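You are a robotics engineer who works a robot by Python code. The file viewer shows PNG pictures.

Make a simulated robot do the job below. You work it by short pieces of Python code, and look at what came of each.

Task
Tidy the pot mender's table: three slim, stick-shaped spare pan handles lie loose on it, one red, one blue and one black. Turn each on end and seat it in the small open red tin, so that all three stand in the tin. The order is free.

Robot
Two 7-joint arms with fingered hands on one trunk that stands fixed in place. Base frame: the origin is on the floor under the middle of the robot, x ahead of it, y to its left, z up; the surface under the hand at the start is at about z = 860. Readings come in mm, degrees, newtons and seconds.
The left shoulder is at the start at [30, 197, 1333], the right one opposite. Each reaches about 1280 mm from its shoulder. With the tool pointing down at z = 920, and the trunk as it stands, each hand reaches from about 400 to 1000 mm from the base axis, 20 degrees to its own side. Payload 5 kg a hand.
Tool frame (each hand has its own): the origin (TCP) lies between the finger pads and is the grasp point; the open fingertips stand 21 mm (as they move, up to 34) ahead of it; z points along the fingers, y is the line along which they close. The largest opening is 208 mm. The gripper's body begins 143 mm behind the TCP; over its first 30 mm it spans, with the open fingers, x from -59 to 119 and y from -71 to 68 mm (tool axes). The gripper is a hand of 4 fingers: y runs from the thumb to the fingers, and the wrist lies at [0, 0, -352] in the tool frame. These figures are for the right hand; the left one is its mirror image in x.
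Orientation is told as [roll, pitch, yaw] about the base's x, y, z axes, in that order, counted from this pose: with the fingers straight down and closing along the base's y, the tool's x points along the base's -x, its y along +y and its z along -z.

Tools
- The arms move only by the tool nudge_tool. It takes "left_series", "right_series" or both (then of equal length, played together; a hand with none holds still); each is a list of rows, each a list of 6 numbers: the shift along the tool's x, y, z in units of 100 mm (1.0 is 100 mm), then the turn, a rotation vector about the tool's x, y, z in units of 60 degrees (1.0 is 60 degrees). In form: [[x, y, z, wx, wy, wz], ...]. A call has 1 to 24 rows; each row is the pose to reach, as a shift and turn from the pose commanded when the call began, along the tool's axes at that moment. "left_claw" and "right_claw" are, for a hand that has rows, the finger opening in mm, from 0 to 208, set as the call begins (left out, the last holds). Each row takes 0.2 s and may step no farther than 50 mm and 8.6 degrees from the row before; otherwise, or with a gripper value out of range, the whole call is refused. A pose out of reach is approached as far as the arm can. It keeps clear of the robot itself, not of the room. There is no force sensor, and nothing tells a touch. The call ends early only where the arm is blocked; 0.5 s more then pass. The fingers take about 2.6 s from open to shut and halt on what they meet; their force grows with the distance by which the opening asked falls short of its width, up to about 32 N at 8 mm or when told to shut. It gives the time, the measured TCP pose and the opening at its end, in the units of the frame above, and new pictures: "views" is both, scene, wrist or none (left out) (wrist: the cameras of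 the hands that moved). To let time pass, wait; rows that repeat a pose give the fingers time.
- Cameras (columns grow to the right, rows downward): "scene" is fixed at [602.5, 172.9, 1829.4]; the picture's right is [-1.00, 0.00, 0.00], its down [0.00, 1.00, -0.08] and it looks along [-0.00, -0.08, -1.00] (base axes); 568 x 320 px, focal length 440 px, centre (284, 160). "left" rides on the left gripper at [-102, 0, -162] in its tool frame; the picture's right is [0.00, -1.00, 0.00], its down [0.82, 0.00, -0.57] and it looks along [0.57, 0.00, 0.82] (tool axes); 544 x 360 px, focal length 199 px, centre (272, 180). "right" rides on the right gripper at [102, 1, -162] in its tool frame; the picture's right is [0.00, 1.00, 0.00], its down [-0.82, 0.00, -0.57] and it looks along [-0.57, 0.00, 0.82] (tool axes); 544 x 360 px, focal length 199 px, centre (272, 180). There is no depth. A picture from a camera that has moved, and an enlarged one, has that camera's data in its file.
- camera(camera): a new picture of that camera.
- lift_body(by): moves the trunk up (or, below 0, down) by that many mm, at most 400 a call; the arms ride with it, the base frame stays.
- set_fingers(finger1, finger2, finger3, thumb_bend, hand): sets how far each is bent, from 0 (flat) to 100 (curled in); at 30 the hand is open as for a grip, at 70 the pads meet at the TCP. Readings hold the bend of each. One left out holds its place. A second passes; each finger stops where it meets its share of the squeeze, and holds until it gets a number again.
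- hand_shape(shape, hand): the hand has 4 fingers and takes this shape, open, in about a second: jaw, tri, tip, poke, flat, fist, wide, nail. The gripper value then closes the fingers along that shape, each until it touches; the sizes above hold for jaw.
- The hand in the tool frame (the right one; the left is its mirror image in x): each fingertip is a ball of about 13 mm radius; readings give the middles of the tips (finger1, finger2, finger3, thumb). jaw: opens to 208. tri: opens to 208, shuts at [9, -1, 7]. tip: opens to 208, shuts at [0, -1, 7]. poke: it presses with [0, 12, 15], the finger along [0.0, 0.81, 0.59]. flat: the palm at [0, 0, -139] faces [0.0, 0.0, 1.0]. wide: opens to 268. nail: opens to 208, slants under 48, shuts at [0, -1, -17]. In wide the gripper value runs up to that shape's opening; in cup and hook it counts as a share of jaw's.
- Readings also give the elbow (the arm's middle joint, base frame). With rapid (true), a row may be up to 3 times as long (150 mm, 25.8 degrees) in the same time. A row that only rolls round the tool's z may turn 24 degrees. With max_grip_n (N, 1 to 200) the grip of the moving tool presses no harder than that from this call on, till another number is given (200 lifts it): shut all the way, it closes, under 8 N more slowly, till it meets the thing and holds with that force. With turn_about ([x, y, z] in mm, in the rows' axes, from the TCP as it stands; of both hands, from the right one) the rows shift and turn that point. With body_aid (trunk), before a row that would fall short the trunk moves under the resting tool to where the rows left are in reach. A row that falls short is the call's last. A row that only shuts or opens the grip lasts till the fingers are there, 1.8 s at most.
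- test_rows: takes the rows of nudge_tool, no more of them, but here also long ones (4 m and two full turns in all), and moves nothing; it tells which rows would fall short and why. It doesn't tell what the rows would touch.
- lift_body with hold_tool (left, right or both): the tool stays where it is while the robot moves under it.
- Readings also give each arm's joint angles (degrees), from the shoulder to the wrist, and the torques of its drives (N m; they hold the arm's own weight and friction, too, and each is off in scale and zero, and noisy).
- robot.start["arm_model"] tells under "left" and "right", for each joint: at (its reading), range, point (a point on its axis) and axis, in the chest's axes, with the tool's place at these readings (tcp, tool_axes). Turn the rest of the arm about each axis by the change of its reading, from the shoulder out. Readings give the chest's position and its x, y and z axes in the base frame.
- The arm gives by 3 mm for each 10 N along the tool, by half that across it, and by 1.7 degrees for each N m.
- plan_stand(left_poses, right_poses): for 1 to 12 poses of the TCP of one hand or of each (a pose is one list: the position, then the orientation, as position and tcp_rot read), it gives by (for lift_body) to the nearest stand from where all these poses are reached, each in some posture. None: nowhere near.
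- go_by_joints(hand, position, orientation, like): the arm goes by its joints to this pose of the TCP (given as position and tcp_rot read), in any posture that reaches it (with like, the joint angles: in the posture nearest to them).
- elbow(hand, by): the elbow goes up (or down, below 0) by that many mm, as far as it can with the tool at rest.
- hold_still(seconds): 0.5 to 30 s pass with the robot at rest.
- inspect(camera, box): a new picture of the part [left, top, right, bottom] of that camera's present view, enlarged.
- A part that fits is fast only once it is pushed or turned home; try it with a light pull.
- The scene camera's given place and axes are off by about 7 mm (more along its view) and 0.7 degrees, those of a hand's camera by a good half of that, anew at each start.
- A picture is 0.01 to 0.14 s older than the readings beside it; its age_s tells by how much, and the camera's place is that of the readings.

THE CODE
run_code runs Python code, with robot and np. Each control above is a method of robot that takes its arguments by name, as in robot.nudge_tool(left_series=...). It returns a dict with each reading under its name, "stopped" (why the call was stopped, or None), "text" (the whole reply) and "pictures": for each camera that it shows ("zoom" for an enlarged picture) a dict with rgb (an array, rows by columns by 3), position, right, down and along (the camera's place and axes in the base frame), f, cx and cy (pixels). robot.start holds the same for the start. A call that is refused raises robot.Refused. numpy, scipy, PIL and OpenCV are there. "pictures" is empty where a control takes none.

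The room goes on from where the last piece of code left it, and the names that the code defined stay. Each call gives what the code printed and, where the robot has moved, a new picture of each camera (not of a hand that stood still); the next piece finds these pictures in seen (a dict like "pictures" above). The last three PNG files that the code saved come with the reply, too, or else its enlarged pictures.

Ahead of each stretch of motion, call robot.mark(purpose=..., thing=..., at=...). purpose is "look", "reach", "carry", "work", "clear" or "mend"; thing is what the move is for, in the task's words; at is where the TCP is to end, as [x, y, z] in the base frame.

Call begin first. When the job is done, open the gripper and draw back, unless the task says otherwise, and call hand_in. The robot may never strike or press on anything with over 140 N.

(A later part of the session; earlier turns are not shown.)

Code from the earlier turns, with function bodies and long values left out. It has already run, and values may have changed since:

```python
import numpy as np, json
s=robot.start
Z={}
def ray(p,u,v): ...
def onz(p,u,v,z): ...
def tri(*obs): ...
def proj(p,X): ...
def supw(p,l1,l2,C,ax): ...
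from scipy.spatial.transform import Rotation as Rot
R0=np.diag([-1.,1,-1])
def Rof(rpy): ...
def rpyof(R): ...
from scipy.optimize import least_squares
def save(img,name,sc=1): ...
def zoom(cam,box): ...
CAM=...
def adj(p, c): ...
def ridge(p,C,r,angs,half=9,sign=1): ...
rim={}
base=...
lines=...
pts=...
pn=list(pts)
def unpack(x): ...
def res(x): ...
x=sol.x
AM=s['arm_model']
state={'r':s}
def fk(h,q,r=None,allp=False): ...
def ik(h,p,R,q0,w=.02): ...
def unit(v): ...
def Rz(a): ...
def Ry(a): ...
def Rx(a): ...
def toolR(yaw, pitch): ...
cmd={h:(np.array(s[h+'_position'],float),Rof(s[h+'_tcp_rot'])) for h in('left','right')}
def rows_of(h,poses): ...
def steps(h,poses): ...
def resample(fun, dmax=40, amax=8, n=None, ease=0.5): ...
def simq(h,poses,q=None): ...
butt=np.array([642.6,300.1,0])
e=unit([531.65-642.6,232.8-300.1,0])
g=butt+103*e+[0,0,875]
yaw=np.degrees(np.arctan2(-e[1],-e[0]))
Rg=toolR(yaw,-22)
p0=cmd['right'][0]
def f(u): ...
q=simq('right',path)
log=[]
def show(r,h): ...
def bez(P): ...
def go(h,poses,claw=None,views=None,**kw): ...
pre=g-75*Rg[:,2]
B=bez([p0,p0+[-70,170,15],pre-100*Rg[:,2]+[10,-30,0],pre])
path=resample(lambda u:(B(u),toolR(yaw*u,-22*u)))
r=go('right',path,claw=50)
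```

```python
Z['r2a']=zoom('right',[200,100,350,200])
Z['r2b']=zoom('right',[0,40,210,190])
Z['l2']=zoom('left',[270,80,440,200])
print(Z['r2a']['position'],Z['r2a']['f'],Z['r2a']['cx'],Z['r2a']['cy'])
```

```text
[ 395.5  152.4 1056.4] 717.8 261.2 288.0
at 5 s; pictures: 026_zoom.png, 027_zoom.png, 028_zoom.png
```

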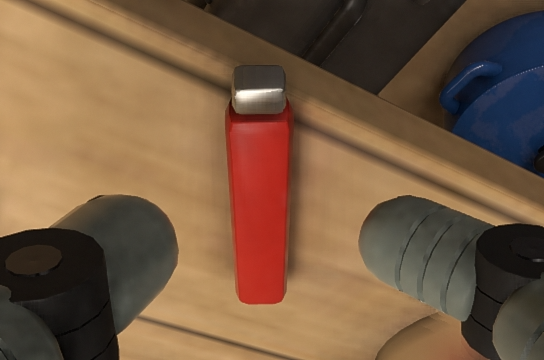

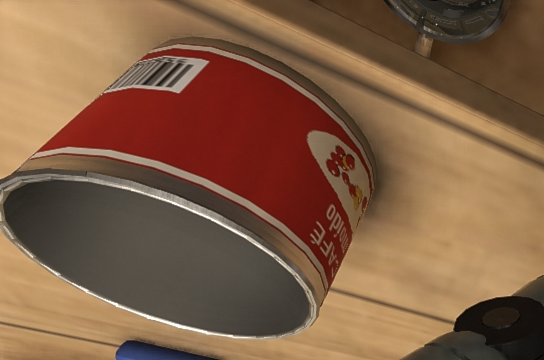

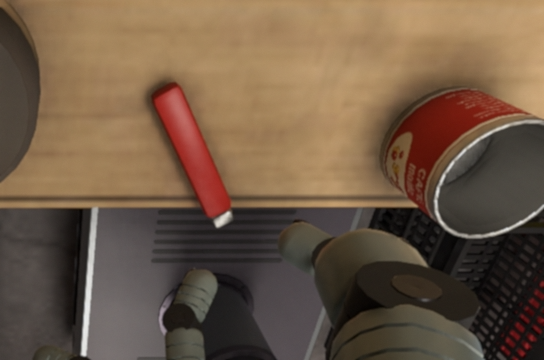

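```python
def tipsW(r,h):
    R=Rof(r[h+'_tcp_rot']); return [np.array(r[h+'_position'])+R@np.array(t) for t in r[h+'_fingertips']]
r2=state['r']; T2=tipsW(r2,'right'); print(T2)
Z['s2']=zoom('scene',[280,170,420,320])
CAM.update(r2a='right',r2b='right',l2='left',s2='scene')
cc,Q=unpack(x)
print('pred',[proj(Q['r2a'],T2[i]) for i in (1,3)],[proj(Q['l2'],T2[i]) for i in (1,3)],[proj(Q['s2'],T2[i]) for i in range(4)])
rim['r2b']=np.array([(22,177),(90,176),(160,192),(230,224),(290,271),(316,308),(303,331),(255,338),(170,325),(85,290),(22,247),(0,205)],float)
base['r2b']=[(200,37),(250,49),(300,77),(350,122),(375,165)]
lines['g1']['r2b']=[(340,293),(440,324)]
lines['g1']['r2a']=[(145,318),(270,358)]
pts['redtip']['r2a']=(259,83)
known=[(T2[1],'r2a',(405,243),3),(T2[3],'r2a',(128,247),4),(T2[1],'l2',(199,287),2.5),(T2[3],'l2',(299,242),2.5)]
def res2(x):
    cc,Q=unpack(x)
    return np.r_[res(x),np.concatenate([(proj(Q[n],X)-uv)/sg for X,n,uv,sg in known])]
sol=least_squares(res2,x); x=sol.x; cc,Q=unpack(x)
print(cc); print('zt,yaw,g1,g2,end,near,cx,cy,zr,rr,rb',x[18:29]); print(np.sqrt(np.diag(np.linalg.inv(sol.jac.T@sol.jac)))[18:29]); print('rms',np.sqrt(np.mean(sol.fun**2)),sol.fun[-8:])
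for i,k in enumerate(pn): print(k,x[29+3*i:32+3*i])
zt=x[18]
for n,P in dict(red=[(160,240),(382,100),(412,82)],black=[(168,95),(391,230),(417,251)],blue=[(290,34),(273,260),(271,287)]).items():
    print(n,[onz(Q[n],u,v,zt+11)[:2] for u,v in P])
print('top far end',tri((Q['r2a'],261,303),(Q['red'],162,241),(Q['lred'],219,78)))
print('top near end',tri((Q['r2a'],259,122),(Q['red'],379,106),(Q['lred'],315,289)))
print([onz(Q['r2a'],u,v,zt+10) for u,v in [(224,125),(294,125),(236,285),(288,285)]])
```

```text
[array([409.35, 348.38, 946.84]), array([512.2 , 263.54, 934.64]), array([467.75, 383.71, 974.38]), array([550.59, 196.54, 939.17])]
pred [array([383.09, 231.39]), array([ 96.13, 242.31])] [array([203.49, 282.94]), array([303.9, 243.3])] [array([352.13, 251.65]), array([237.61, 157.99]), array([294.49, 299.11]), array([196.2 ,  86.91])]
{'scene': array([-0.34,  0.92, -2.69,  0.48,  0.24,  0.56]), 'left': array([ 3.19, -1.72, -5.17,  0.21,  0.1 ,  0.56]), 'right': array([-4.09, -1.63,  0.07,  0.07,  0.06,  0.39])}
zt,yaw,g1,g2,end,near,cx,cy,zr,rr,rb [ 860.16   -0.2   708.27  867.77 -200.47  539.83  598.59   68.01  938.82   43.41   43.79]
[0.9  0.08 0.71 0.83 0.93 0.89 0.63 0.63 0.8  0.15 0.36]
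rms 0.8996237317905061 [-0.68 -1.85 -1.77  0.81  0.84 -1.47  0.87  0.4 ]
redtip [534.98 232.07 868.16]
redbutt [641.66 296.03 873.93]
blacktip [761.1  296.72 874.42]
bluebutt [857.67 -32.02 876.84]
p1 [938.98 -93.02 897.15]
p1b [941.83   8.3  897.12]
p2 [944.39 -92.67 992.63]
p1c [912.93 -89.34 891.96]
p2c [915.12 -88.83 990.15]
red [array([642.77, 297.12]), array([544.59, 238.09]), array([531.23, 230.46])]
black [array([865.47, 231.09]), array([767.55, 290.92]), array([756.2 , 300.11])]
blue [array([857.38, -35.17]), array([864.93,  82.7 ]), array([865.81,  96.6 ])]
top far end (array([641.2, 295.7, 876.1]), [0.9, 1.3, 0.8])
top near end (array([545.7, 238.7, 873.4]), [1.2, 1.8, 0.9])
[array([555.24, 229.14, 870.16]), array([543.  , 250.21, 870.16]), array([641.13, 281.46, 870.16]), array([629.08, 302.43, 870.16])]
at 5 s; pictures: 029_zoom.png
```

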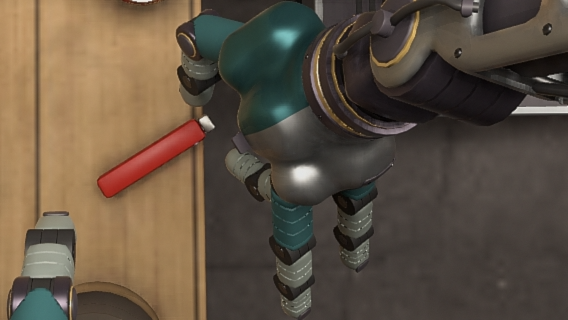

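```python
def sync(h):
    r=state['r']; cmd[h]=(np.array(r[h+'_position'],float),Rof(r[h+'_tcp_rot']))
def line(h,p1,R1,dmax=30,amax=6,n=None,ease=.5):
    p0,Ra=cmd[h]; rv=Rot.from_matrix(Ra.T@R1).as_rotvec()
    return resample(lambda u:(p0+(p1-p0)*u,Ra@Rot.from_rotvec(rv*u).as_matrix()),dmax,amax,n,ease)
PIN=np.array([0,-1,8.])
sync('right')
butt=np.array([642.8,297.1,0]); yaw=31.0; e=-Rz(yaw)[:,0]
G=butt+103*e+[0,0,874.0]
Rg=Rot.from_rotvec(-e*np.radians(2.5)).as_matrix()@toolR(yaw,-22)
print(Rg[:,1])
assert Rg[2,1]>0
pg=G-Rg@PIN
print([ (pg+Rg@np.array(t)) for t in state['r']['right_fingertips']])
r=go('right',line('right',pg,Rg,dmax=18),claw=42)
print(tipsW(r,'right'))
Z['r3']=zoom('right',[200,110,350,210])
Z['l3']=zoom('left',[285,98,375,178])
```

```text
[-0.51  0.86  0.04]
[array([432.89, 361.13, 891.41]), array([535.42, 276.85, 873.82]), array([491.87, 395.39, 919.06]), array([573.86, 209.74, 874.97])]
t 6.4 stopped None
  right position [551.0, 243.6, 886.0]
  right tcp_rot [2.3, -22.1, 30.4]
  right width 41.0
  right bend [0.0, 62.0, 0.0, 62.0]
  right fingertips [[36.8, 163.9, -18.2], [0.3, 33.8, 7.6], [-37.5, 163.8, -18.4], [-0.1, -34.3, 4.2]]
  right joint angles [-56.6, 63.5, -23.2, 116.6, -28.9, -7.0, -47.8]
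  right joint torques [-12.46, -49.08, -0.58, -13.24, 0.14, -2.07, 0.21]
  right elbow [289.2, 82.2, 1625.0]
  err [-0.6   0.51  4.55] [-0.26 -0.29  0.26] chest [4.0, 3.6, 1330.1]
[array([431.05, 362.25, 895.1 ]), array([535.54, 274.04, 880.11]), array([490.42, 396.96, 923.23]), array([570.15, 215.29, 880.87])]
at 6 s; pictures: scene, right, 031_zoom.png, 032_zoom.png
```

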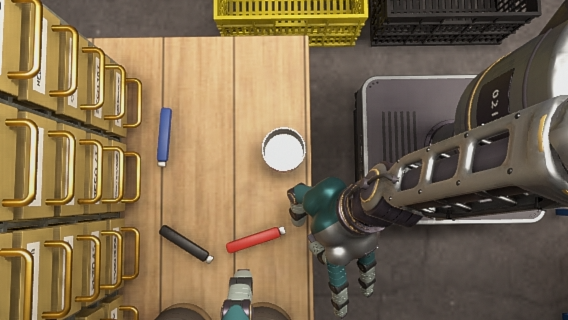

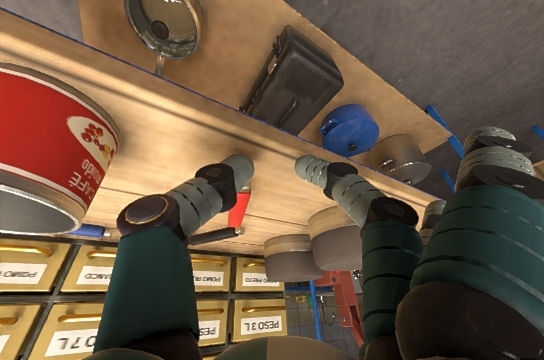

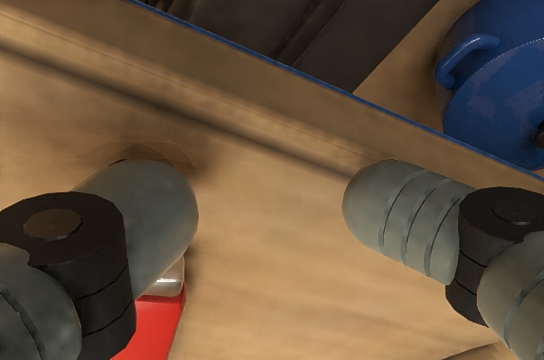

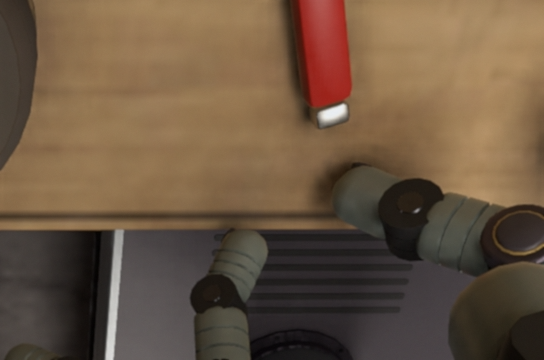

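```python
print(r['text'])
Z['s3']=zoom('scene',[215,180,365,280])
Z['r3b']=zoom('right',[190,135,290,235])
Z['l3b']=zoom('left',[280,60,400,180])
cc,Q=unpack(x)
```

```text
t: 6.4
left_position: [662.3, 410.4, 1163.2]
left_tcp_rot: [-0.1, 0.1, 0.0]
left_width: 207.5
left_shape: jaw
left_bend: [30.0, 30.0, 30.0, 30.0]
left_fingertips: [[-37.0, 116.7, 8.5], [0.8, 117.4, 7.9], [37.0, 117.3, 8.1], [-0.6, -119.9, 6.0]]
left_joint angles: [5.2, 24.2, -9.0, 94.4, -18.7, 58.2, 86.2]
left_joint torques: [-11.11, -46.64, 6.39, -11.38, 0.33, -0.03, -0.19]
left_elbow: [262.6, 368.7, 1717.8]
right_position: [551.0, 243.6, 886.0]
right_tcp_rot: [2.3, -22.1, 30.4]
right_width: 41.0
right_shape: tip
right_bend: [0.0, 62.0, 0.0, 62.0]
right_fingertips: [[36.8, 163.9, -18.2], [0.3, 33.8, 7.6], [-37.5, 163.8, -18.4], [-0.1, -34.3, 4.2]]
right_joint angles: [-56.6, 63.5, -23.2, 116.6, -28.9, -7.0, -47.8]
right_joint torques: [-12.46, -49.08, -0.58, -13.24, 0.14, -2.07, 0.21]
right_elbow: [289.2, 82.2, 1625.0]
right joints allow a turn about the tool's z of: [360.0, -100.0]
trunk travel left (down, up): [-185.0, 305.0]
chest position: [4.0, 3.6, 1330.1]
chest axes: [[1.0, 0.0, -0.0029], [0.0, 1.0, -0.0022], [0.0029, 0.0022, 1.0]]
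at 6 s; pictures: 034_zoom.png, 035_zoom.png, 036_zoom.png
```

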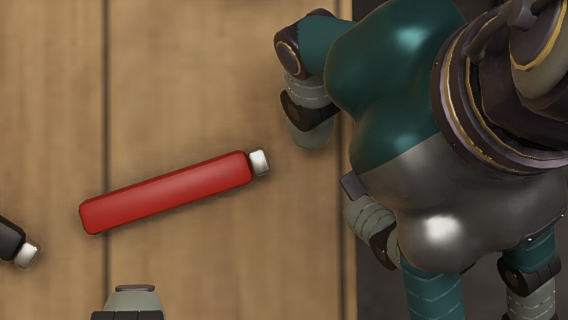

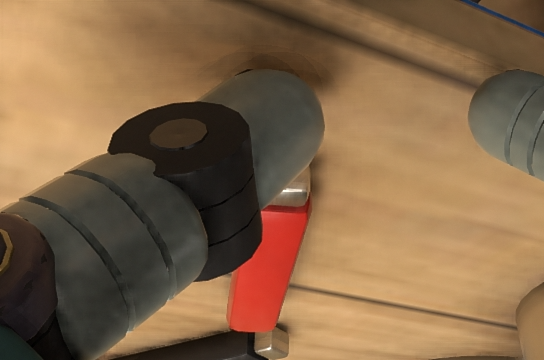

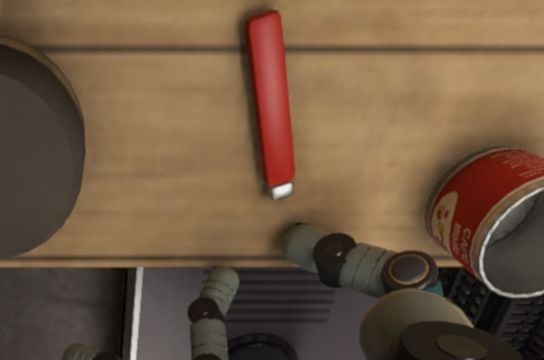

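```python
r3=state['r']; T3=tipsW(r3,'right')
Z['r3d']=zoom('right',[255,190,385,290])
CAM.update(r3='right',r3b='right',l3='left',l3b='left',s3='scene',r3d='right')
lines['g1'].update({'r3b':[(295,288),(540,325)],'l3b':[(60,48),(540,47)],'s3':[(104,10),(106,300)]})
g0={'r3':[(5,47),(340,174)],'r2a':[(75,2),(215,87),(310,130)],'tin':[(382,10),(388,310)],'red':[(369,10),(375,310)],'lred':[(5,267),(540,267)],'l3':[(5,216),(300,216)]}
known+=[(T3[1],'r3',(391,207),3),(T3[3],'r3',(146,212),4),(T3[1],'l3',(242,255),3),(T3[3],'l3',(362,197),3),(T2[0],'s2',(355,258),3),(T2[1],'s2',(238,161),3),(T2[2],'s2',(297,304),3),(T2[3],'s2',(196,91),3),(T3[3],'s3',(311,128),3)]
def res3(y):
    x=y[:-1]; cc,Q=unpack(x); c,sn=np.cos(np.radians(x[19])),np.sin(np.radians(x[19])); r=[]
    for n,L in g0.items():
        for uv in L:
            X=onz(Q[n],*uv,x[18]); r.append((c*X[0]+sn*X[1]-y[-1])/.8)
    return np.r_[res2(x),r]
sol=least_squares(res3,np.r_[x,549],loss='soft_l1'); y=sol.x; x=y[:-1]; cc,Q=unpack(x)
print(cc); print('zt,yaw,g1,g2,end,near,cx,cy,zr,rr,rb',x[18:29],y[-1]); print('rms',np.sqrt(np.mean(sol.fun**2)),sol.fun[-40:])
zt=x[18]
print('red now',[onz(Q['s3'],u,v,zt+11) for u,v in [(82,219),(250,166),(269,160)]],[onz(Q['l3b'],u,v,zt+11) for u,v in [(264,14),(280,182),(282,197)]])
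print('top far',tri((Q['s3'],85,218),(Q['l3b'],265,17),(Q['r3b'],253,331)),'top near',tri((Q['s3'],245,168),(Q['l3b'],280,178),(Q['r3b'],284,213)))
```

```text
{'scene': array([ 0.97,  1.39, -1.71,  0.5 ,  0.12,  0.58]), 'left': array([ 3.36, -1.76, -6.09,  0.18,  0.06,  0.51]), 'right': array([-3.84, -1.2 , -0.07,  0.01,  0.09,  0.36])}
zt,yaw,g1,g2,end,near,cx,cy,zr,rr,rb [ 860.26   -0.18  708.93  868.45 -200.24  540.18  599.1    68.31  939.19   43.37   43.73] 549.1692192507519
rms 1.3351343899242663 [ 0.57 -1.13 -2.57 -2.07  0.22  0.81 -1.51  0.78  0.41  2.04 -0.62 -0.01  0.86 -0.02  0.   -0.42  0.24 -0.58 -1.72  0.05 -0.35 -0.34 -1.12  0.09
 -0.61 -0.07  0.08 -0.13  0.97 -9.3   0.4   0.64  0.48 -0.13 -0.19 -0.74  0.13 -0.17  0.16 -0.13]
red now [array([724.76, 273.9 , 871.26]), array([611.3 , 240.35, 871.26]), array([598.42, 236.54, 871.26])] [array([731.84, 272.84, 871.26]), array([618.99, 239.38, 871.26]), array([607.1 , 235.41, 871.26])]
top far (array([726.5, 273. , 876.7]), [4.5, 4.0, 1.1]) top near (array([619.3, 241.1, 875.3]), [4.6, 4.0, 1.5])
at 6 s; pictures: 037_zoom.png
```

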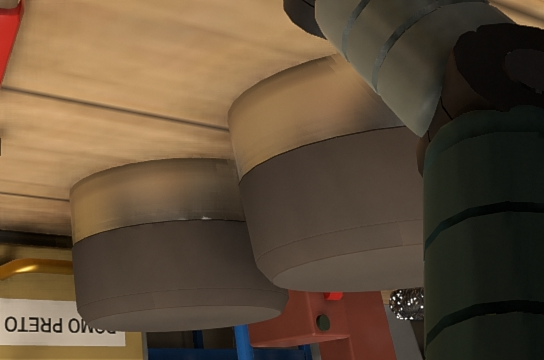

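```python
print([(k,Z[k]['age_s']) for k in ('s3','l3','l3b','r3','r3b','r3d')])
r=robot.hold_still(seconds=0.5); show(r,'right')
Z['s4']=zoom('scene',[190,190,340,290])
Z['l4']=zoom('left',[280,40,400,160])
Z['r4']=zoom('right',[190,135,290,255])
```

```text
[('s3', 0.111), ('l3', 0.021), ('l3b', 0.021), ('r3', 0.049), ('r3b', 0.049), ('r3d', 0.049)]
t 6.9 stopped None
  right position [551.7, 244.5, 886.5]
  right tcp_rot [2.2, -22.2, 30.4]
  right width 40.7
  right bend [0.0, 62.0, 0.0, 62.0]
  right fingertips [[36.6, 164.2, -19.7], [0.0, 33.6, 8.2], [-36.9, 164.0, -19.8], [0.4, -35.2, 4.8]]
  right joint angles [-56.9, 63.5, -23.3, 116.6, -28.7, -7.0, -47.7]
  right joint torques [-10.65, -48.17, -0.48, -11.75, 0.33, -1.68, 0.2]
  right elbow [287.6, 83.9, 1625.7]
  err [0.1  1.41 5.05] [-0.29 -0.42  0.22] chest [4.0, 3.7, 1330.1]
at 7 s; pictures: scene, 039_zoom.png, 040_zoom.png, 041_zoom.png
```

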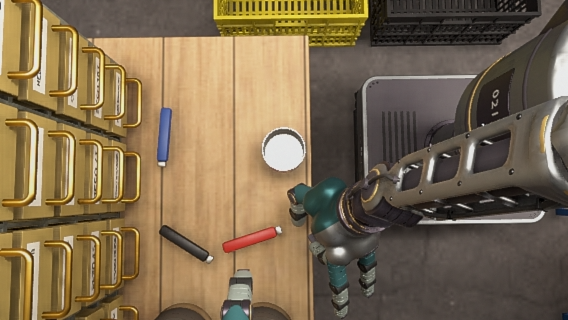

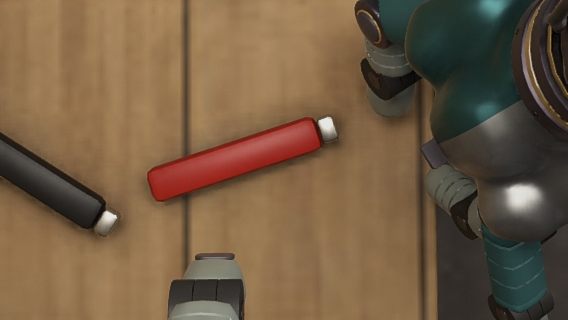

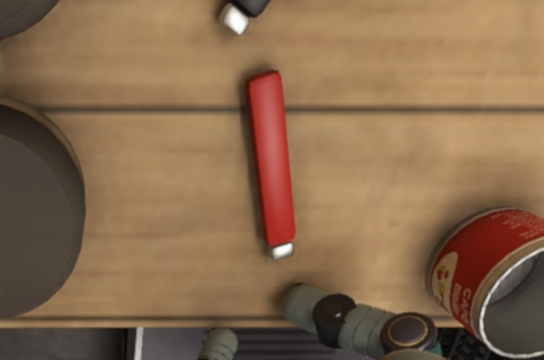

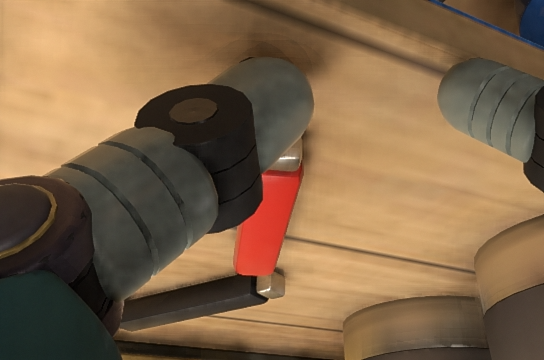

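```python
CAM.update(s4='scene',l4='left',r4='right'); cc,Q=unpack(x)
print('red',[onz(Q['s4'],u,v,zt+11) for u,v in [(150,185),(318,133),(337,127)]],[onz(Q['l4'],u,v,zt+11) for u,v in [(264,73),(280,242),(282,257)]])
print('top far',tri((Q['s4'],153,184),(Q['l4'],265,77),(Q['r4'],254,275)),'top near',tri((Q['s4'],313,135),(Q['l4'],280,238),(Q['r4'],282,177)))
def rayc(p,u,v,c):
    o,d=ray(p,u,v); n=unit([-d[1],d[0],0]); return abs((np.r_[c,0]-o)@n)
def circ(n,uv,z,c,r_): X=onz(Q[n],*uv,z); return np.hypot(X[0]-c[0],X[1]-c[1])-r_
def fd(v):
    c=v[:2]; rb,rt,ztop=v[2:5]; r=[]
    r+=[circ('r3d',uv,zt,c,rb) for uv in [(240,93),(280,68),(325,55)]]
    r+=[circ('r3d',uv,ztop,c,rt) for uv in [(275,283),(310,263),(380,248),(330,292),(400,288)]]
    r+=[circ('disc',uv,zt,c,rb) for uv in [(412,260),(460,272),(500,308)]]
    r+=[circ('ldisc',uv,ztop,c,rt) for uv in [(155,255),(225,187),(297,255),(225,324)]]
    r+=[rayc(Q['r3d'],*uv,c)-rb for uv in [(229,120),(240,180)]]
    return r
so=least_squares(fd,[650,455,65,60,940]); print('near block',so.x,so.fun)
D1=so.x
def fd2(v):
    c=v[:2]; rb,rt,ztop=v[2:5]; r=[]
    r+=[circ('r3d',uv,zt,c,rb) for uv in [(80,180),(130,163),(200,158)]]
    r+=[circ('r3d',uv,ztop,c,rt) for uv in [(88,324),(170,305),(170,332),(278,313)]]
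    r+=[circ('disc',uv,zt,c,rb) for uv in [(138,263),(75,290),(200,281),(237,316)]]
    r+=[circ('ldisc',uv,ztop,c,rt) for uv in [(225,118),(110,10),(296,20)]]
    r+=[rayc(Q['r3d'],*uv,c)-rb for uv in [(70,200),(73,245)]]
    return r
so=least_squares(fd2,[815,455,65,60,940]); print('far block',so.x,so.fun); D2=so.x
```

```text
red [array([732.83, 272.45, 871.26]), array([619.39, 239.56, 871.26]), array([606.51, 235.75, 871.26])] [array([732.57, 273.22, 871.26]), array([619.18, 239.63, 871.26]), array([607.29, 235.66, 871.26])]
top far (array([730.4, 272.7, 877.3]), [1.6, 1.1, 0.7]) top near (array([623.1, 241.6, 875.9]), [1.2, 0.7, 0.9])
near block [650.13 457.1   68.07  58.9  940.62] [ 0.46  2.26  0.66 -1.09 -2.22  0.73  0.77 -1.08 -0.92 -0.43  0.52  1.46  1.17  2.48 -2.22 -0.77 -1.78]
far block [819.37 457.91  68.34  62.53 940.15] [ 0.55  1.4  -0.26 -3.67  4.89  4.   -3.91  0.58  1.09 -1.7  -0.29  1.68 -0.66 -2.33 -0.02 -1.34]
at 7 s; pictures: none, as the robot has not moved
```

```python
a=zoom('right',[205,135,275,185]); b=zoom('right',[280,135,350,185]); c=zoom('left',[305,120,375,170])
def enh(p,gam=.6): return (255*(p['rgb']/255.)**gam).astype(np.uint8)
save(enh(a),'a.png',1.8); save(enh(b),'b.png',1.8); save(enh(c),'c.png',1.8)
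```

```text
at 7 s; pictures: a.png, b.png, c.png
```

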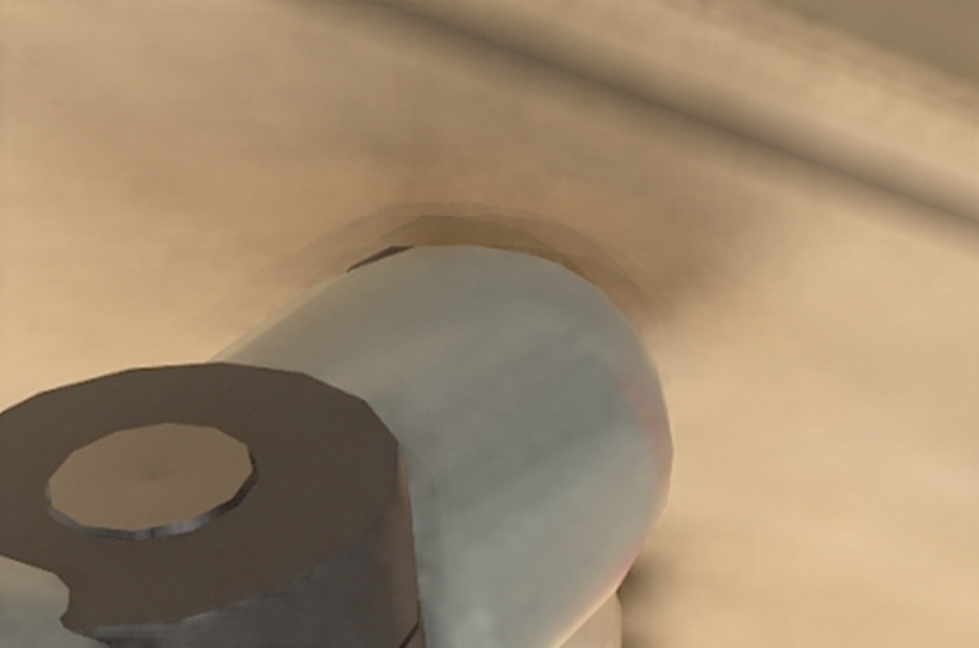

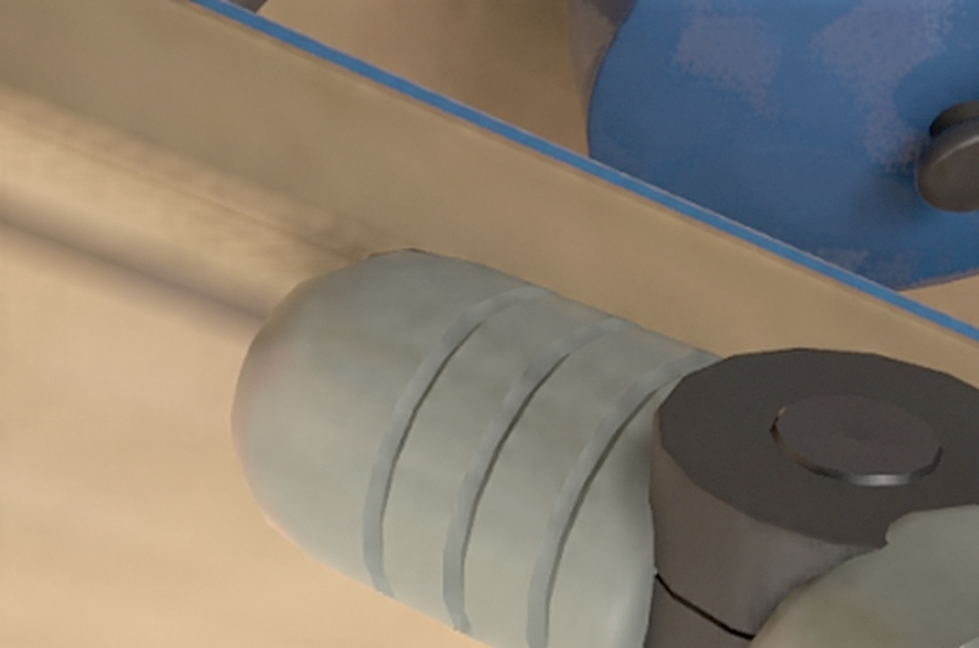

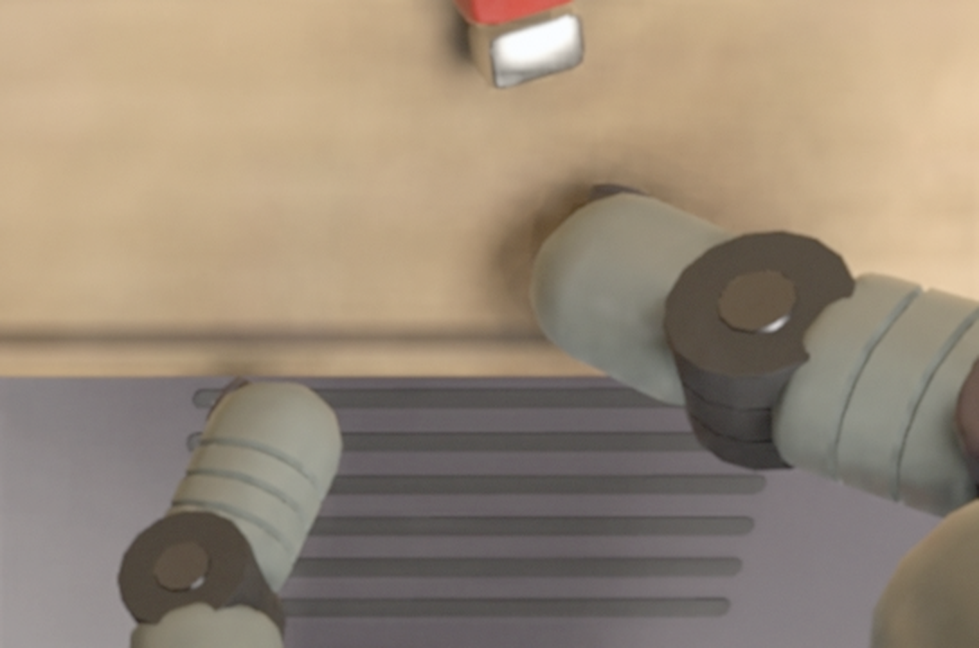

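```python
yaw=27.0; e=-Rz(yaw)[:,0]
G=np.array([639.,231.,874.5])
Rg=Rot.from_rotvec(-e*np.radians(2.0)).as_matrix()@toolR(yaw,-22)
pg=G-Rg@PIN
robot.mark(purpose='mend',thing='red pan handle',at=[float(v) for v in pg.round()])
p0,Ra=cmd['right']; p1=pg+[0,0,14]
B=bez([p0,p0+[5,0,26],p1+[-25,4,12],p1]); rv=Rot.from_matrix(Ra.T@Rg).as_rotvec()
path=resample(lambda u:(B(u),Ra@Rot.from_rotvec(rv*u).as_matrix()),dmax=18)
print([p.round() for p,_ in path])
r=go('right',path,claw=64); print(tipsW(r,'right'))
Z['r5']=zoom('right',[200,110,350,210])
Z['l5']=zoom('left',[280,40,420,160])
```

```text
[array([555., 243., 889.]), array([567., 241., 898.]), array([582., 239., 902.]), array([598., 236., 904.]), array([613., 234., 902.]), array([629., 231., 899.]), array([636., 230., 896.])]
t 8.8 stopped None
  right position [636.6, 230.9, 896.3]
  right tcp_rot [2.2, -21.9, 26.4]
  right width 64.3
  right bend [0.0, 58.0, 0.0, 57.0]
  right fingertips [[36.6, 164.2, -19.7], [0.3, 45.2, 9.6], [-36.9, 164.0, -19.8], [-0.5, -47.4, 6.2]]
  right joint angles [-46.8, 62.5, -18.9, 107.4, -31.8, 1.5, -49.2]
  right joint torques [-15.81, -57.98, 1.02, -17.31, -0.09, -2.02, 0.16]
  right elbow [344.9, 32.6, 1614.7]
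  err [0.61 0.6  0.35] [-0.    0.09  0.22] chest [6.4, 2.6, 1331.7]
[array([524.88, 357.78, 906.76]), array([618.73, 272.87, 888.9 ]), array([586.02, 387.91, 934.26]), array([660.65, 190.22, 889.05])]
at 9 s; pictures: scene, right, 047_zoom.png, 048_zoom.png
```

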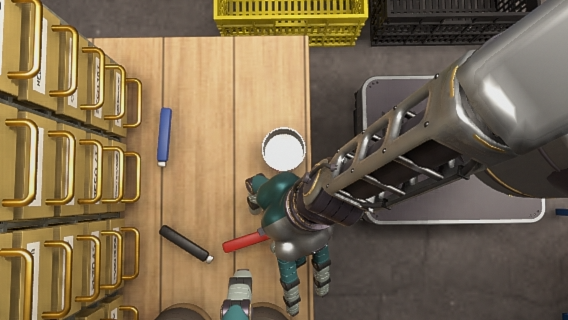

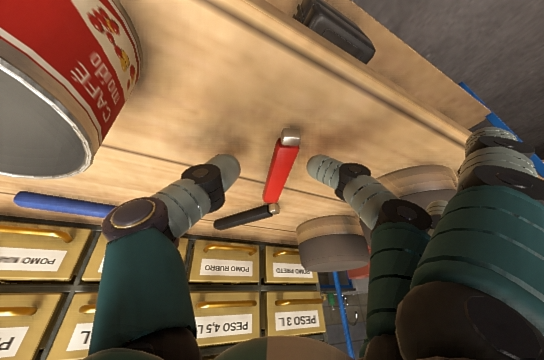

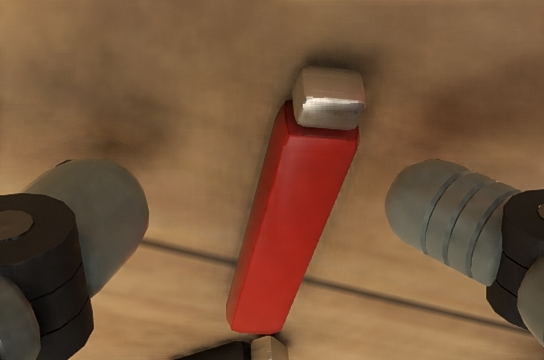

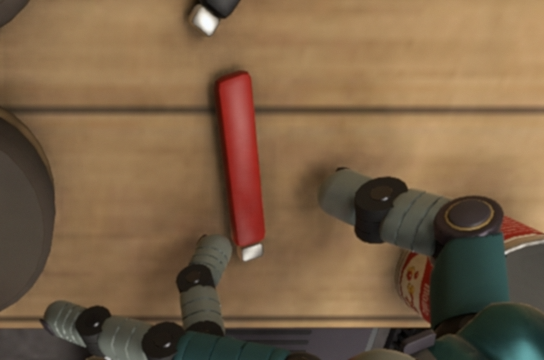

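```python
Rg=Rot.from_rotvec(-e*np.radians(0.5)).as_matrix()@toolR(yaw,-22)
Gc=cmd['right'][0]+cmd['right'][1]@PIN
G=Gc+[0,0,-11]-2.5*e
pg=G-Rg@PIN
robot.mark(purpose='reach',thing='red pan handle',at=[float(v) for v in pg.round()])
r=go('right',line('right',pg,Rg,n=2)); print(tipsW(r,'right'))
r=go('right',[cmd['right']],claw=0,max_grip_n=20); print(tipsW(r,'right'))
Z['r6']=zoom('right',[210,115,340,215])
Z['l6']=zoom('left',[280,40,420,160])
```

```text
t 10.2 stopped None
  right position [639.6, 232.3, 886.8]
  right tcp_rot [0.5, -22.4, 27.1]
  right width 64.2
  right bend [0.0, 58.0, 0.0, 57.0]
  right fingertips [[36.6, 164.2, -19.7], [0.3, 45.2, 9.6], [-36.9, 164.0, -19.8], [-0.5, -47.4, 6.2]]
  right joint angles [-49.1, 64.5, -21.0, 106.7, -31.2, 0.9, -48.3]
  right joint torques [-14.79, -58.08, 0.06, -16.2, -0.15, -1.96, 0.22]
  right elbow [334.3, 56.3, 1605.4]
  err [1.47 0.69 1.87] [ 0.15 -0.37  0.29] chest [6.2, 2.8, 1331.7]
[array([527.59, 359.23, 892.39]), array([621.85, 274.08, 878.18]), array([588.14, 389.99, 920.49]), array([663.82, 191.51, 880.88])]
t 12.9 stopped None
  right position [639.7, 232.4, 886.5]
  right tcp_rot [0.4, -22.2, 27.0]
  right width 20.8
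  right bend [14.0, 68.0, 14.0, 65.0]
  right fingertips [[37.1, 142.8, -4.0], [0.0, 19.1, 7.9], [-37.2, 143.1, -3.6], [0.1, -26.7, 4.4]]
  right joint angles [-49.1, 64.6, -20.9, 106.7, -31.2, 0.9, -48.2]
  right joint torques [-15.18, -59.14, 0.12, -16.91, -0.14, -2.15, 0.11]
  right elbow [334.3, 56.3, 1605.4]
  err [1.57 0.79 1.57] [-0.02 -0.24  0.15] chest [6.3, 2.8, 1331.7]
[array([542.6 , 343.16, 877.11]), array([633.62, 250.8 , 879.31]), array([603.89, 374.73, 904.81]), array([653.27, 209.38, 882.22])]
at 13 s; pictures: scene, right, 052_zoom.png, 053_zoom.png
```

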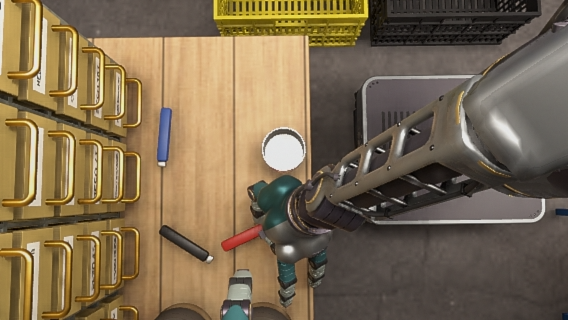

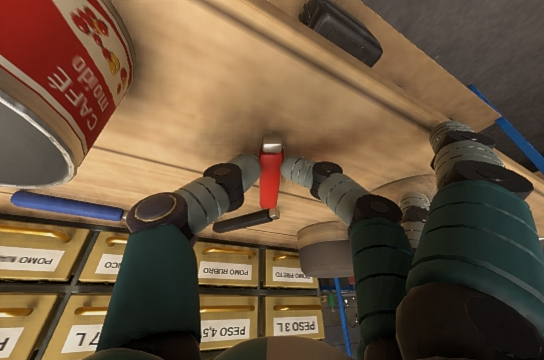

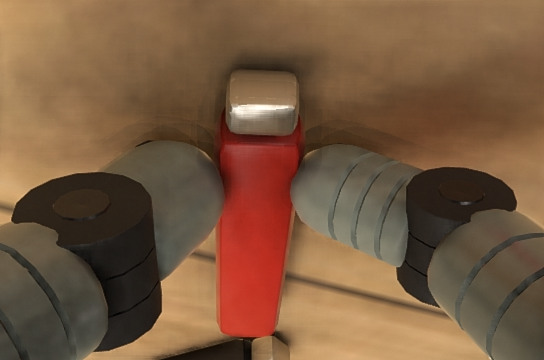

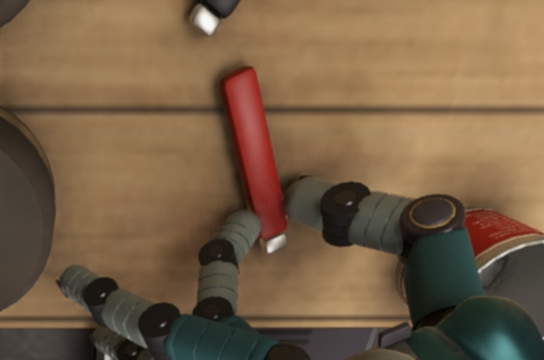

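```python
robot.mark(purpose='carry',thing='red pan handle',at=[585,40,965])
p0,Ra=cmd['right']
r=go('right',[(p0+[0,0,d],Ra) for d in (6,14,24,34)]); print(tipsW(r,'right'))
Z['r7']=zoom('right',[210,115,340,215])
Z['l7']=zoom('left',[280,40,420,160])
```

```text
t 14.2 stopped None
  right position [640.4, 232.8, 920.5]
  right tcp_rot [0.4, -22.1, 27.0]
  right width 20.8
  right bend [26.0, 68.0, 26.0, 65.0]
  right fingertips [[36.7, 124.2, 5.4], [0.0, 19.1, 7.9], [-36.4, 123.3, 5.7], [0.1, -26.7, 4.4]]
  right joint angles [-48.6, 60.7, -19.5, 107.4, -31.8, 4.2, -48.9]
  right joint torques [-15.23, -57.55, 0.76, -18.17, -0.22, -2.16, 0.18]
  right elbow [328.4, 34.0, 1627.3]
  err [2.27 1.19 1.57] [-0.07 -0.15  0.15] chest [6.3, 2.7, 1331.7]
[array([555.22, 328.83, 902.49]), array([634.31, 251.19, 913.3 ]), array([616.08, 358.83, 929.71]), array([653.96, 209.78, 916.21])]
at 14 s; pictures: scene, right, 056_zoom.png, 057_zoom.png
```

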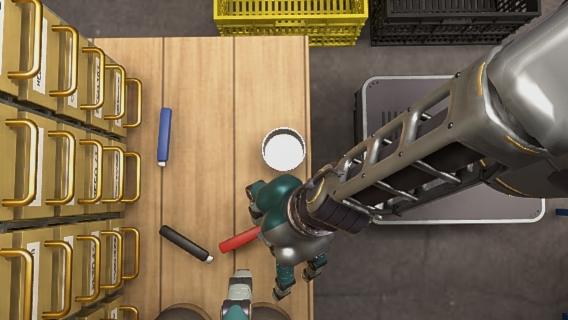

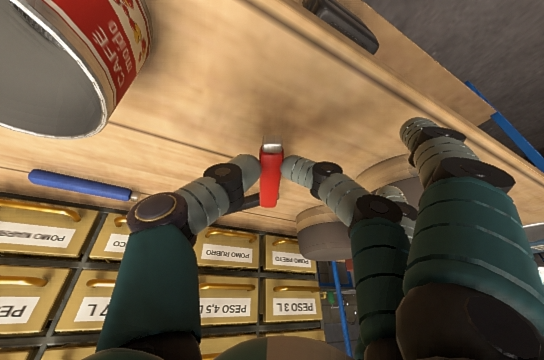

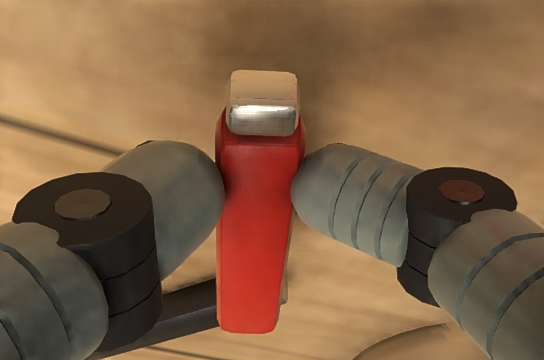

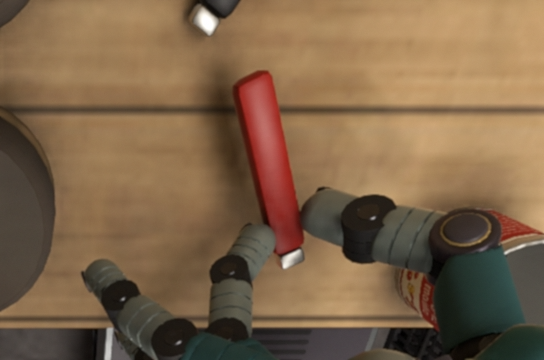

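```python
Z['s7']=zoom('scene',[205,200,305,270])
CAM.update(r7='right',l7='left',s7='scene',r6='right',l6='left',r5='right',l5='left'); cc,Q=unpack(x)
r7=state['r']; P7=np.array(r7['right_position']); R7=Rof(r7['right_tcp_rot'])
def totool(X,P=P7,R=R7): return R.T@(np.array(X)-P)
def onplane(p,u,v,X0,n):
    o,d=ray(p,u,v); return o+d*((X0-o)@n)/(d@n)
for nm,obs in dict(topfar=[(Q['r7'],247,332),(Q['l7'],255,78)],topnear=[(Q['r7'],261,143),(Q['l7'],289,247)],tiptop=[(Q['r7'],262,108),(Q['l7'],294,263)]).items():
    X,er=tri(*obs); print(nm,X,er,totool(X),proj(Q['s7'],X))
full=adj(seen['right'],cc['right'])
for nm,uv,xo in [('tDIP',(221,172),16),('tPIP',(153,207),19),('fDIP',(325,168),14),('fPIP',(379,203),16)]:
    print(nm,totool(onplane(full,*uv,P7+R7[:,0]*xo,R7[:,0])))
```

```text
topfar [734.6 271.5 907.7] [0.9, 0.9] [-89.23  -8.63  49.99] [123.37 224.98]
topnear [629.6 225.2 907.9] [1.4, 1.4] [16.85 -1.92  6.74] [354.03 118.24]
tiptop [617.7 219.2 908.2] [1.1, 1.1] [29.09 -1.82  1.45] [380.   104.57]
tDIP [ 16.   -45.23 -21.88]
tPIP [ 19.   -78.22 -66.8 ]
fDIP [ 14.    42.2  -13.84]
fPIP [ 16.    66.73 -61.61]
at 14 s; pictures: 059_zoom.png
```

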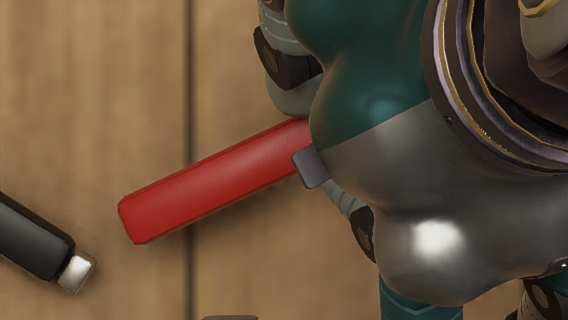

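```python
def seg(a,b,ra,rb,n=4): return [np.r_[np.array(a,float)+(np.array(b,float)-a)*t,ra+(rb-ra)*t] for t in np.linspace(0,1,n)]
def handmodel(h,w=23,spare=(124,5),jawopen=False):
    S=[]; d=(w-21)/2
    if jawopen:
        for xx in(-37,0,37): S+=seg((xx,117,8),(xx,100,-75),15,18,5)+seg((xx,100,-75),(xx,55,-135),18,20)
        S+=seg((0,-120,6),(0,-108,-75),17,22,5)+seg((0,-108,-75),(0,-55,-135),22,22)
    else:
        S+=seg((0,-27-d,4.5),(0,-45-d,-22),16,19,3)+seg((0,-45-d,-22),(0,-78-.5*d,-67),19,22)+seg((0,-78-.5*d,-67),(0,-52,-135),22,22)
        S+=seg((0,19+d,8),(0,42+d,-14),14,17,3)+seg((0,42+d,-14),(0,67+.5*d,-62),17,19)+seg((0,67+.5*d,-62),(0,55,-135),19,20)
        for xx in(-37,37):
            k=(55+.66*(spare[0]-55),-135+.47*(spare[1]+135))
            S+=seg((xx,*spare),(xx,*k),16,18,5)+seg((xx,*k),(xx,55,-135),18,20)
    for xx in(-35,0,35):
        for yy in(-42,0,42):
            for zz in(-165,-195): S.append([xx,yy,zz,32])
    S+=seg((0,0,-230),(0,0,-352),55,55)+seg((70,0,-170),(100,0,-165),25,25,2)+seg((100,-25,-165),(100,25,-165),22,22,3)
    S=np.array(S,float)
    if h=='left': S[:,0]*=-1
    return S
def W(S,p,R): return np.c_[S[:,:3]@R.T+p,S[:,3]]
def dsph(A,Bq): return (np.linalg.norm(A[:,None,:3]-Bq[None,:,:3],axis=2)-A[:,None,3]-Bq[None,:,3]).min()
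def dcyl(A,c,r_,ztop):
    dr=np.hypot(A[:,0]-c[0],A[:,1]-c[1])-r_; dz=A[:,2]-ztop
    return (np.where((dr>0)&(dz>0),np.hypot(dr,dz),np.maximum(dr,dz))-A[:,3]).min()
TIN=np.array([599.1,68.3]); ZR=939.2
def drim(A):
    dr=np.hypot(A[:,0]-TIN[0],A[:,1]-TIN[1])-43.4; dz=np.maximum(A[:,2]-ZR,0)
    return (np.hypot(dr,dz)-A[:,3]-1).min()
def dtab(A):
    dx=np.maximum(540-A[:,0],0); return (np.hypot(dx,np.maximum(A[:,2]-860,0))-A[:,3]).min()
def dpull(A):
    return min(min((np.hypot(A[:,0]-914,A[:,2]-z)-A[:,3]-6).min() for z in(892,990,1089,1188,1287)),(940-A[:,0]-A[:,3]).min())
def grasp_frame(Bt,et,nt):
    et=unit(et); nt=unit(np.array(nt)-et*(np.array(nt)@et)); return np.array(Bt,float),np.c_[et,np.cross(nt,et),nt]
def place_pose(gf,butt,lean_az,lean,appr):
    # handle axis leans by `lean` toward lean_az; its outer face (away from the palm) looks toward appr
    a=np.array([np.sin(np.radians(lean))*np.cos(np.radians(lean_az)),np.sin(np.radians(lean))*np.sin(np.radians(lean_az)),np.cos(np.radians(lean))])
    n=Rz(appr)[:,0]; n=unit(n-a*(n@a)); H=np.c_[a,np.cross(n,a),n]
    R=H@gf[1].T; return np.array(butt)-R@gf[0],R
def hsph(gf): return np.array(seg(gf[0]+gf[1][:,0]*8,gf[0]+gf[1][:,0]*123,11,11,10))
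def report(h,path,S,other=None,held=None,extra=None):
    for i,(p,R) in enumerate(path):
        A=W(S,p,R); o=[i,p.round(),'tin %.0f'%drim(A),'tab %.0f'%dtab(A),'blk %.0f'%min(dcyl(A,D1[:2],68,941),dcyl(A,D2[:2],68,941)),'pull %.0f'%dpull(A)]
        if other is not None:o.append('hand %.0f'%dsph(A,other))
        if extra is not None:o.append('sticks %.0f'%dsph(A,extra))
        if held is not None:
            Hh=W(held,p,R); o+=['| held tin %.0f'%drim(Hh),'tab %.0f'%dtab(Hh)]
            if extra is not None:o.append('sticks %.0f'%dsph(Hh,extra))
        print(*o)
gfR=grasp_frame([-88,-8.7,58.4],[.924,.058,-.377],[.377,0,.926])
LH=W(handmodel('left',jawopen=True),*cmd['left'])
azR=30
dirv=lambda a:Rz(a)[:,0]
pab,Rab=place_pose(gfR,np.r_[TIN,ZR+14]+10*dirv(azR),azR,6,azR)
sync('right'); p0,Ra=cmd['right']
rv=Rot.from_matrix(Ra.T@Rab).as_rotvec(); print(np.degrees(rv),np.degrees(np.linalg.norm(rv)),pab)
if rv[2]<0: rv=rv/np.linalg.norm(rv)*(np.linalg.norm(rv)-2*np.pi)
B=bez([p0,p0+[5,-20,110],pab+[15,20,15],pab])
path=resample(lambda u:(B(u),Ra@Rot.from_rotvec(rv*u**1.35).as_matrix()),dmax=35,amax=8.3)
print(len(path),steps('right',path))
report('right',path,handmodel('right'),LH,hsph(gfR)); q=simq('right',path)
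print(robot.test_rows(right_series=rows_of('right',path))['text'])
```

```text
[-59.59  -0.91 164.71] 175.1621655850189 [ 600.56   66.05 1058.68]
23 (np.float64(24.89089620471247), np.float64(8.001477690993301))
0 [641. 229. 937.] tin 52 tab 48 blk 22 pull 234 hand 42 | held tin 99 tab 44
1 [641. 220. 960.] tin 53 tab 76 blk 46 pull 241 hand 37 | held tin 93 tab 66
2 [640. 211. 977.] tin 53 tab 91 blk 74 pull 244 hand 37 | held tin 89 tab 81
3 [638. 201. 991.] tin 53 tab 102 blk 93 pull 234 hand 29 | held tin 86 tab 92
4 [ 637.  191. 1003.] tin 54 tab 112 blk 112 pull 220 hand 24 | held tin 86 tab 101
5 [ 635.  181. 1013.] tin 55 tab 120 blk 133 pull 206 hand 29 | held tin 85 tab 107
6 [ 633.  171. 1021.] tin 57 tab 127 blk 155 pull 195 hand 40 | held tin 84 tab 111
7 [ 631.  161. 1029.] tin 59 tab 133 blk 177 pull 186 hand 34 | held tin 81 tab 114
8 [ 628.  151. 1035.] tin 62 tab 138 blk 199 pull 178 hand 28 | held tin 77 tab 115
9 [ 626.  142. 1041.] tin 65 tab 143 blk 221 pull 172 hand 32 | held tin 71 tab 115
10 [ 624.  133. 1046.] tin 68 tab 148 blk 243 pull 168 hand 47 | held tin 64 tab 115
11 [ 622.  124. 1050.] tin 72 tab 152 blk 264 pull 165 hand 67 | held tin 56 tab 114
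12 [ 619.  116. 1053.] tin 75 tab 156 blk 277 pull 164 hand 91 | held tin 47 tab 112
13 [ 617.  108. 1056.] tin 79 tab 159 blk 283 pull 164 hand 115 | held tin 39 tab 109
14 [ 615.  101. 1058.] tin 82 tab 162 blk 288 pull 166 hand 139 | held tin 32 tab 107
15 [ 613.   94. 1060.] tin 86 tab 165 blk 292 pull 170 hand 163 | held tin 26 tab 104
16 [ 611.   88. 1061.] tin 89 tab 168 blk 295 pull 176 hand 186 | held tin 22 tab 102
17 [ 609.   82. 1061.] tin 91 tab 171 blk 299 pull 184 hand 200 | held tin 19 tab 99
18 [ 607.   78. 1062.] tin 94 tab 173 blk 301 pull 192 hand 201 | held tin 19 tab 97
19 [ 605.   73. 1061.] tin 96 tab 175 blk 303 pull 195 hand 202 | held tin 20 tab 94
20 [ 603.   70. 1061.] tin 98 tab 175 blk 305 pull 200 hand 202 | held tin 23 tab 92
21 [ 601.   67. 1059.] tin 99 tab 162 blk 306 pull 207 hand 202 | held tin 26 tab 91
22 [ 601.   66. 1059.] tin 100 tab 155 blk 307 pull 211 hand 201 | held tin 27 tab 90
3 [638. 201. 991.] [-34.  49.  -9. 113. -24.   4. -44.] 0.0 elbow [ 357.  -94. 1671.]
7 [ 631.  161. 1029.] [-14.  42.   5. 122. -15.  -4. -35.] 0.0 elbow [ 369. -224. 1674.]
11 [ 622.  124. 1050.] [  6.  40.  20. 131. -11. -17. -21.] 0.0 elbow [ 370. -333. 1645.]
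15 [ 613.   94. 1060.] [ 21.  44.  30. 140.  -8. -35.  -4.] 0.0 elbow [ 374. -404. 1598.]
19 [ 605.   73. 1061.] [ 27.  52.  37. 146.  -1. -55.  12.] 0.0 elbow [ 397. -438. 1528.]
21 [ 601.   67. 1059.] [ 22.  54.  34. 147.   2. -65.  28.] 7.3 elbow [ 418. -406. 1525.]
22 [ 601.   66. 1059.] [ 14.  52.  27. 147.   2. -67.  39.] 9.5 elbow [ 422. -362. 1556.]
right hand would fall short: row 21, 22, 23 (row 21: joint 4 at its end (1 is at the shoulder); short by 4.0 mm and 4.0 degrees; the last pose is in reach with the trunk moved by 50.0 mm; with body_aid the robot looks for a place from which the rows are in reach)
right fingertips at the last pose, as now bent (base frame): [[681.0, -28.0, 1095.0], [615.0, 52.0, 1056.0], [653.0, -49.0, 1030.0], [590.0, 91.0, 1054.0]]
at 14 s; pictures: scene
```

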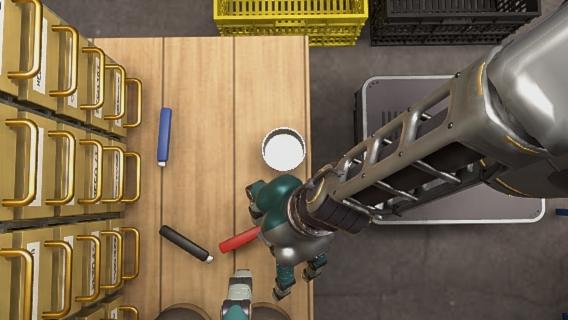

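```python
gfL=grasp_frame([88,-2,58.4],[-.927,0,-.375],[-.375,0,.927])
for az in (36,40,45):
    pab,Rab=place_pose(gfR,np.r_[TIN,ZR+12]+14*dirv(az-12),az,6,az)
    rv=Rot.from_matrix(Ra.T@Rab).as_rotvec()
    B=bez([p0,p0+[5,-20,110],pab+[15,20,15],pab])
    path=resample(lambda u:(B(u),Ra@Rot.from_rotvec(rv*u**1.35).as_matrix()),dmax=35,amax=8.3)
    print(az,pab,robot.test_rows(right_series=rows_of('right',path))['text'].split('\n')[0])
for az in (-45,-50,-55,-60,-70):
    for zz in (ZR+12,862):
        p,R=place_pose(gfL,np.r_[TIN,zz]+18*dirv(az+180),az+180,6,az)
        q,er=ik('left',p,R,np.array([-20,50,-30,140,0,-50,0.])); print(az,zz,p,q.round(),round(er,1))
```

```text
36 [ 605.49   66.03 1056.68] every row is in reach
40 [ 605.63   66.48 1056.68] every row is in reach
45 [ 605.77   67.06 1056.68] every row is in reach
-45 951.2 [ 565.27  104.95 1051.9 ] [ 11.  47. -24. 143. -68. -79.  75.] 0.0
-45 862 [565.27 104.95 962.7 ] [ 15.  59. -22. 136. -67. -83.  69.] 0.0
-50 951.2 [ 568.6   107.76 1051.9 ] [  7.  47. -29. 139. -74. -80.  80.] 0.0
-50 862 [568.6  107.76 962.7 ] [ 12.  59. -26. 132. -72. -83.  74.] 0.0
-55 951.2 [ 572.15  110.27 1051.9 ] [  4.  48. -34. 135. -80. -81.  84.] 0.0
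-55 862 [572.15 110.27 962.7 ] [  9.  60. -31. 128. -77. -84.  79.] 0.0
-60 951.2 [ 575.91  112.46 1051.9 ] [  1.  50. -38. 130. -84. -84.  88.] 0.0
-60 862 [575.91 112.46 962.7 ] [  6.  61. -34. 124. -81. -86.  83.] 0.0
-70 951.2 [ 583.93  115.82 1051.9 ] [ -4.  55. -45. 121. -92. -91.  94.] 0.0
-70 862 [583.93 115.82 962.7 ] [  1.  65. -42. 115. -88. -92.  89.] 0.0
at 14 s; pictures: scene
```

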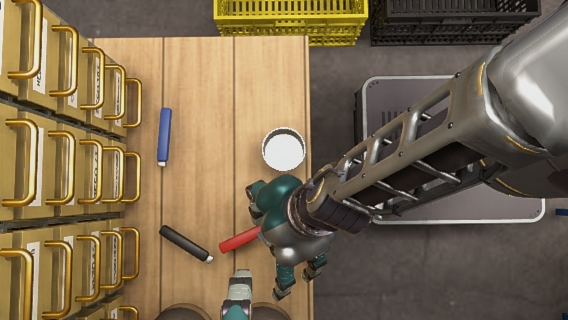

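```python
r=robot.hold_still(seconds=0.5); state['r']=r; print(r['right_bend'],r['right_width'],r['right_fingertips'])
assert r['right_bend'][0]<=30.5
azR=39
pab,Rab=place_pose(gfR,np.r_[TIN,ZR+13]+15*dirv(azR-12),azR,7,azR)
rv=Rot.from_matrix(Ra.T@Rab).as_rotvec()
B=bez([p0,p0+[5,-25,110],pab+[15,15,15],pab])
path=resample(lambda u:(B(u),Ra@Rot.from_rotvec(rv*u**1.4).as_matrix()),dmax=35,amax=8.2)
SR=handmodel('right')
print(len(path),min(dsph(W(SR,p,R),LH) for p,R in path),min(drim(W(hsph(gfR),p,R)) for p,R in path))
robot.mark(purpose='carry',thing='red pan handle',at=[float(v) for v in (pab-[0,0,90]).round()])
r=go('right',path)
Z['r8']=zoom('right',[190,90,350,270])
Z['l8']=zoom('left',[370,70,544,200])
Z['s8']=zoom('scene',[234,105,334,185])
```

```text
[26.0, 68.0, 26.0, 65.0] 20.8 [[36.7, 124.2, 5.4], [0.0, 19.1, 7.9], [-36.4, 123.3, 5.7], [0.1, -26.7, 4.4]]
22 24.745308013027113 15.782157491690167
t 19.5 stopped None
  right position [606.4, 66.8, 1058.4]
  right tcp_rot [6.0, 60.8, -135.4]
  right width 20.9
  right bend [26.0, 68.0, 26.0, 65.0]
  right fingertips [[36.7, 124.2, 5.4], [0.0, 19.1, 7.9], [-36.4, 123.3, 5.7], [0.1, -26.7, 4.4]]
  right joint angles [44.1, 63.5, 51.6, 146.1, 6.4, -53.4, 5.0]
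  right joint torques [-13.54, -37.46, 18.67, 2.19, -5.51, -1.03, -0.24]
  right elbow [367.3, -527.0, 1411.3]
  err [-1.52 -1.18  0.56] [ 0.38  0.13 -0.04] chest [4.6, 0.4, 1330.0]
at 19 s; pictures: scene, right, 068_zoom.png, 069_zoom.png, 070_zoom.png
```

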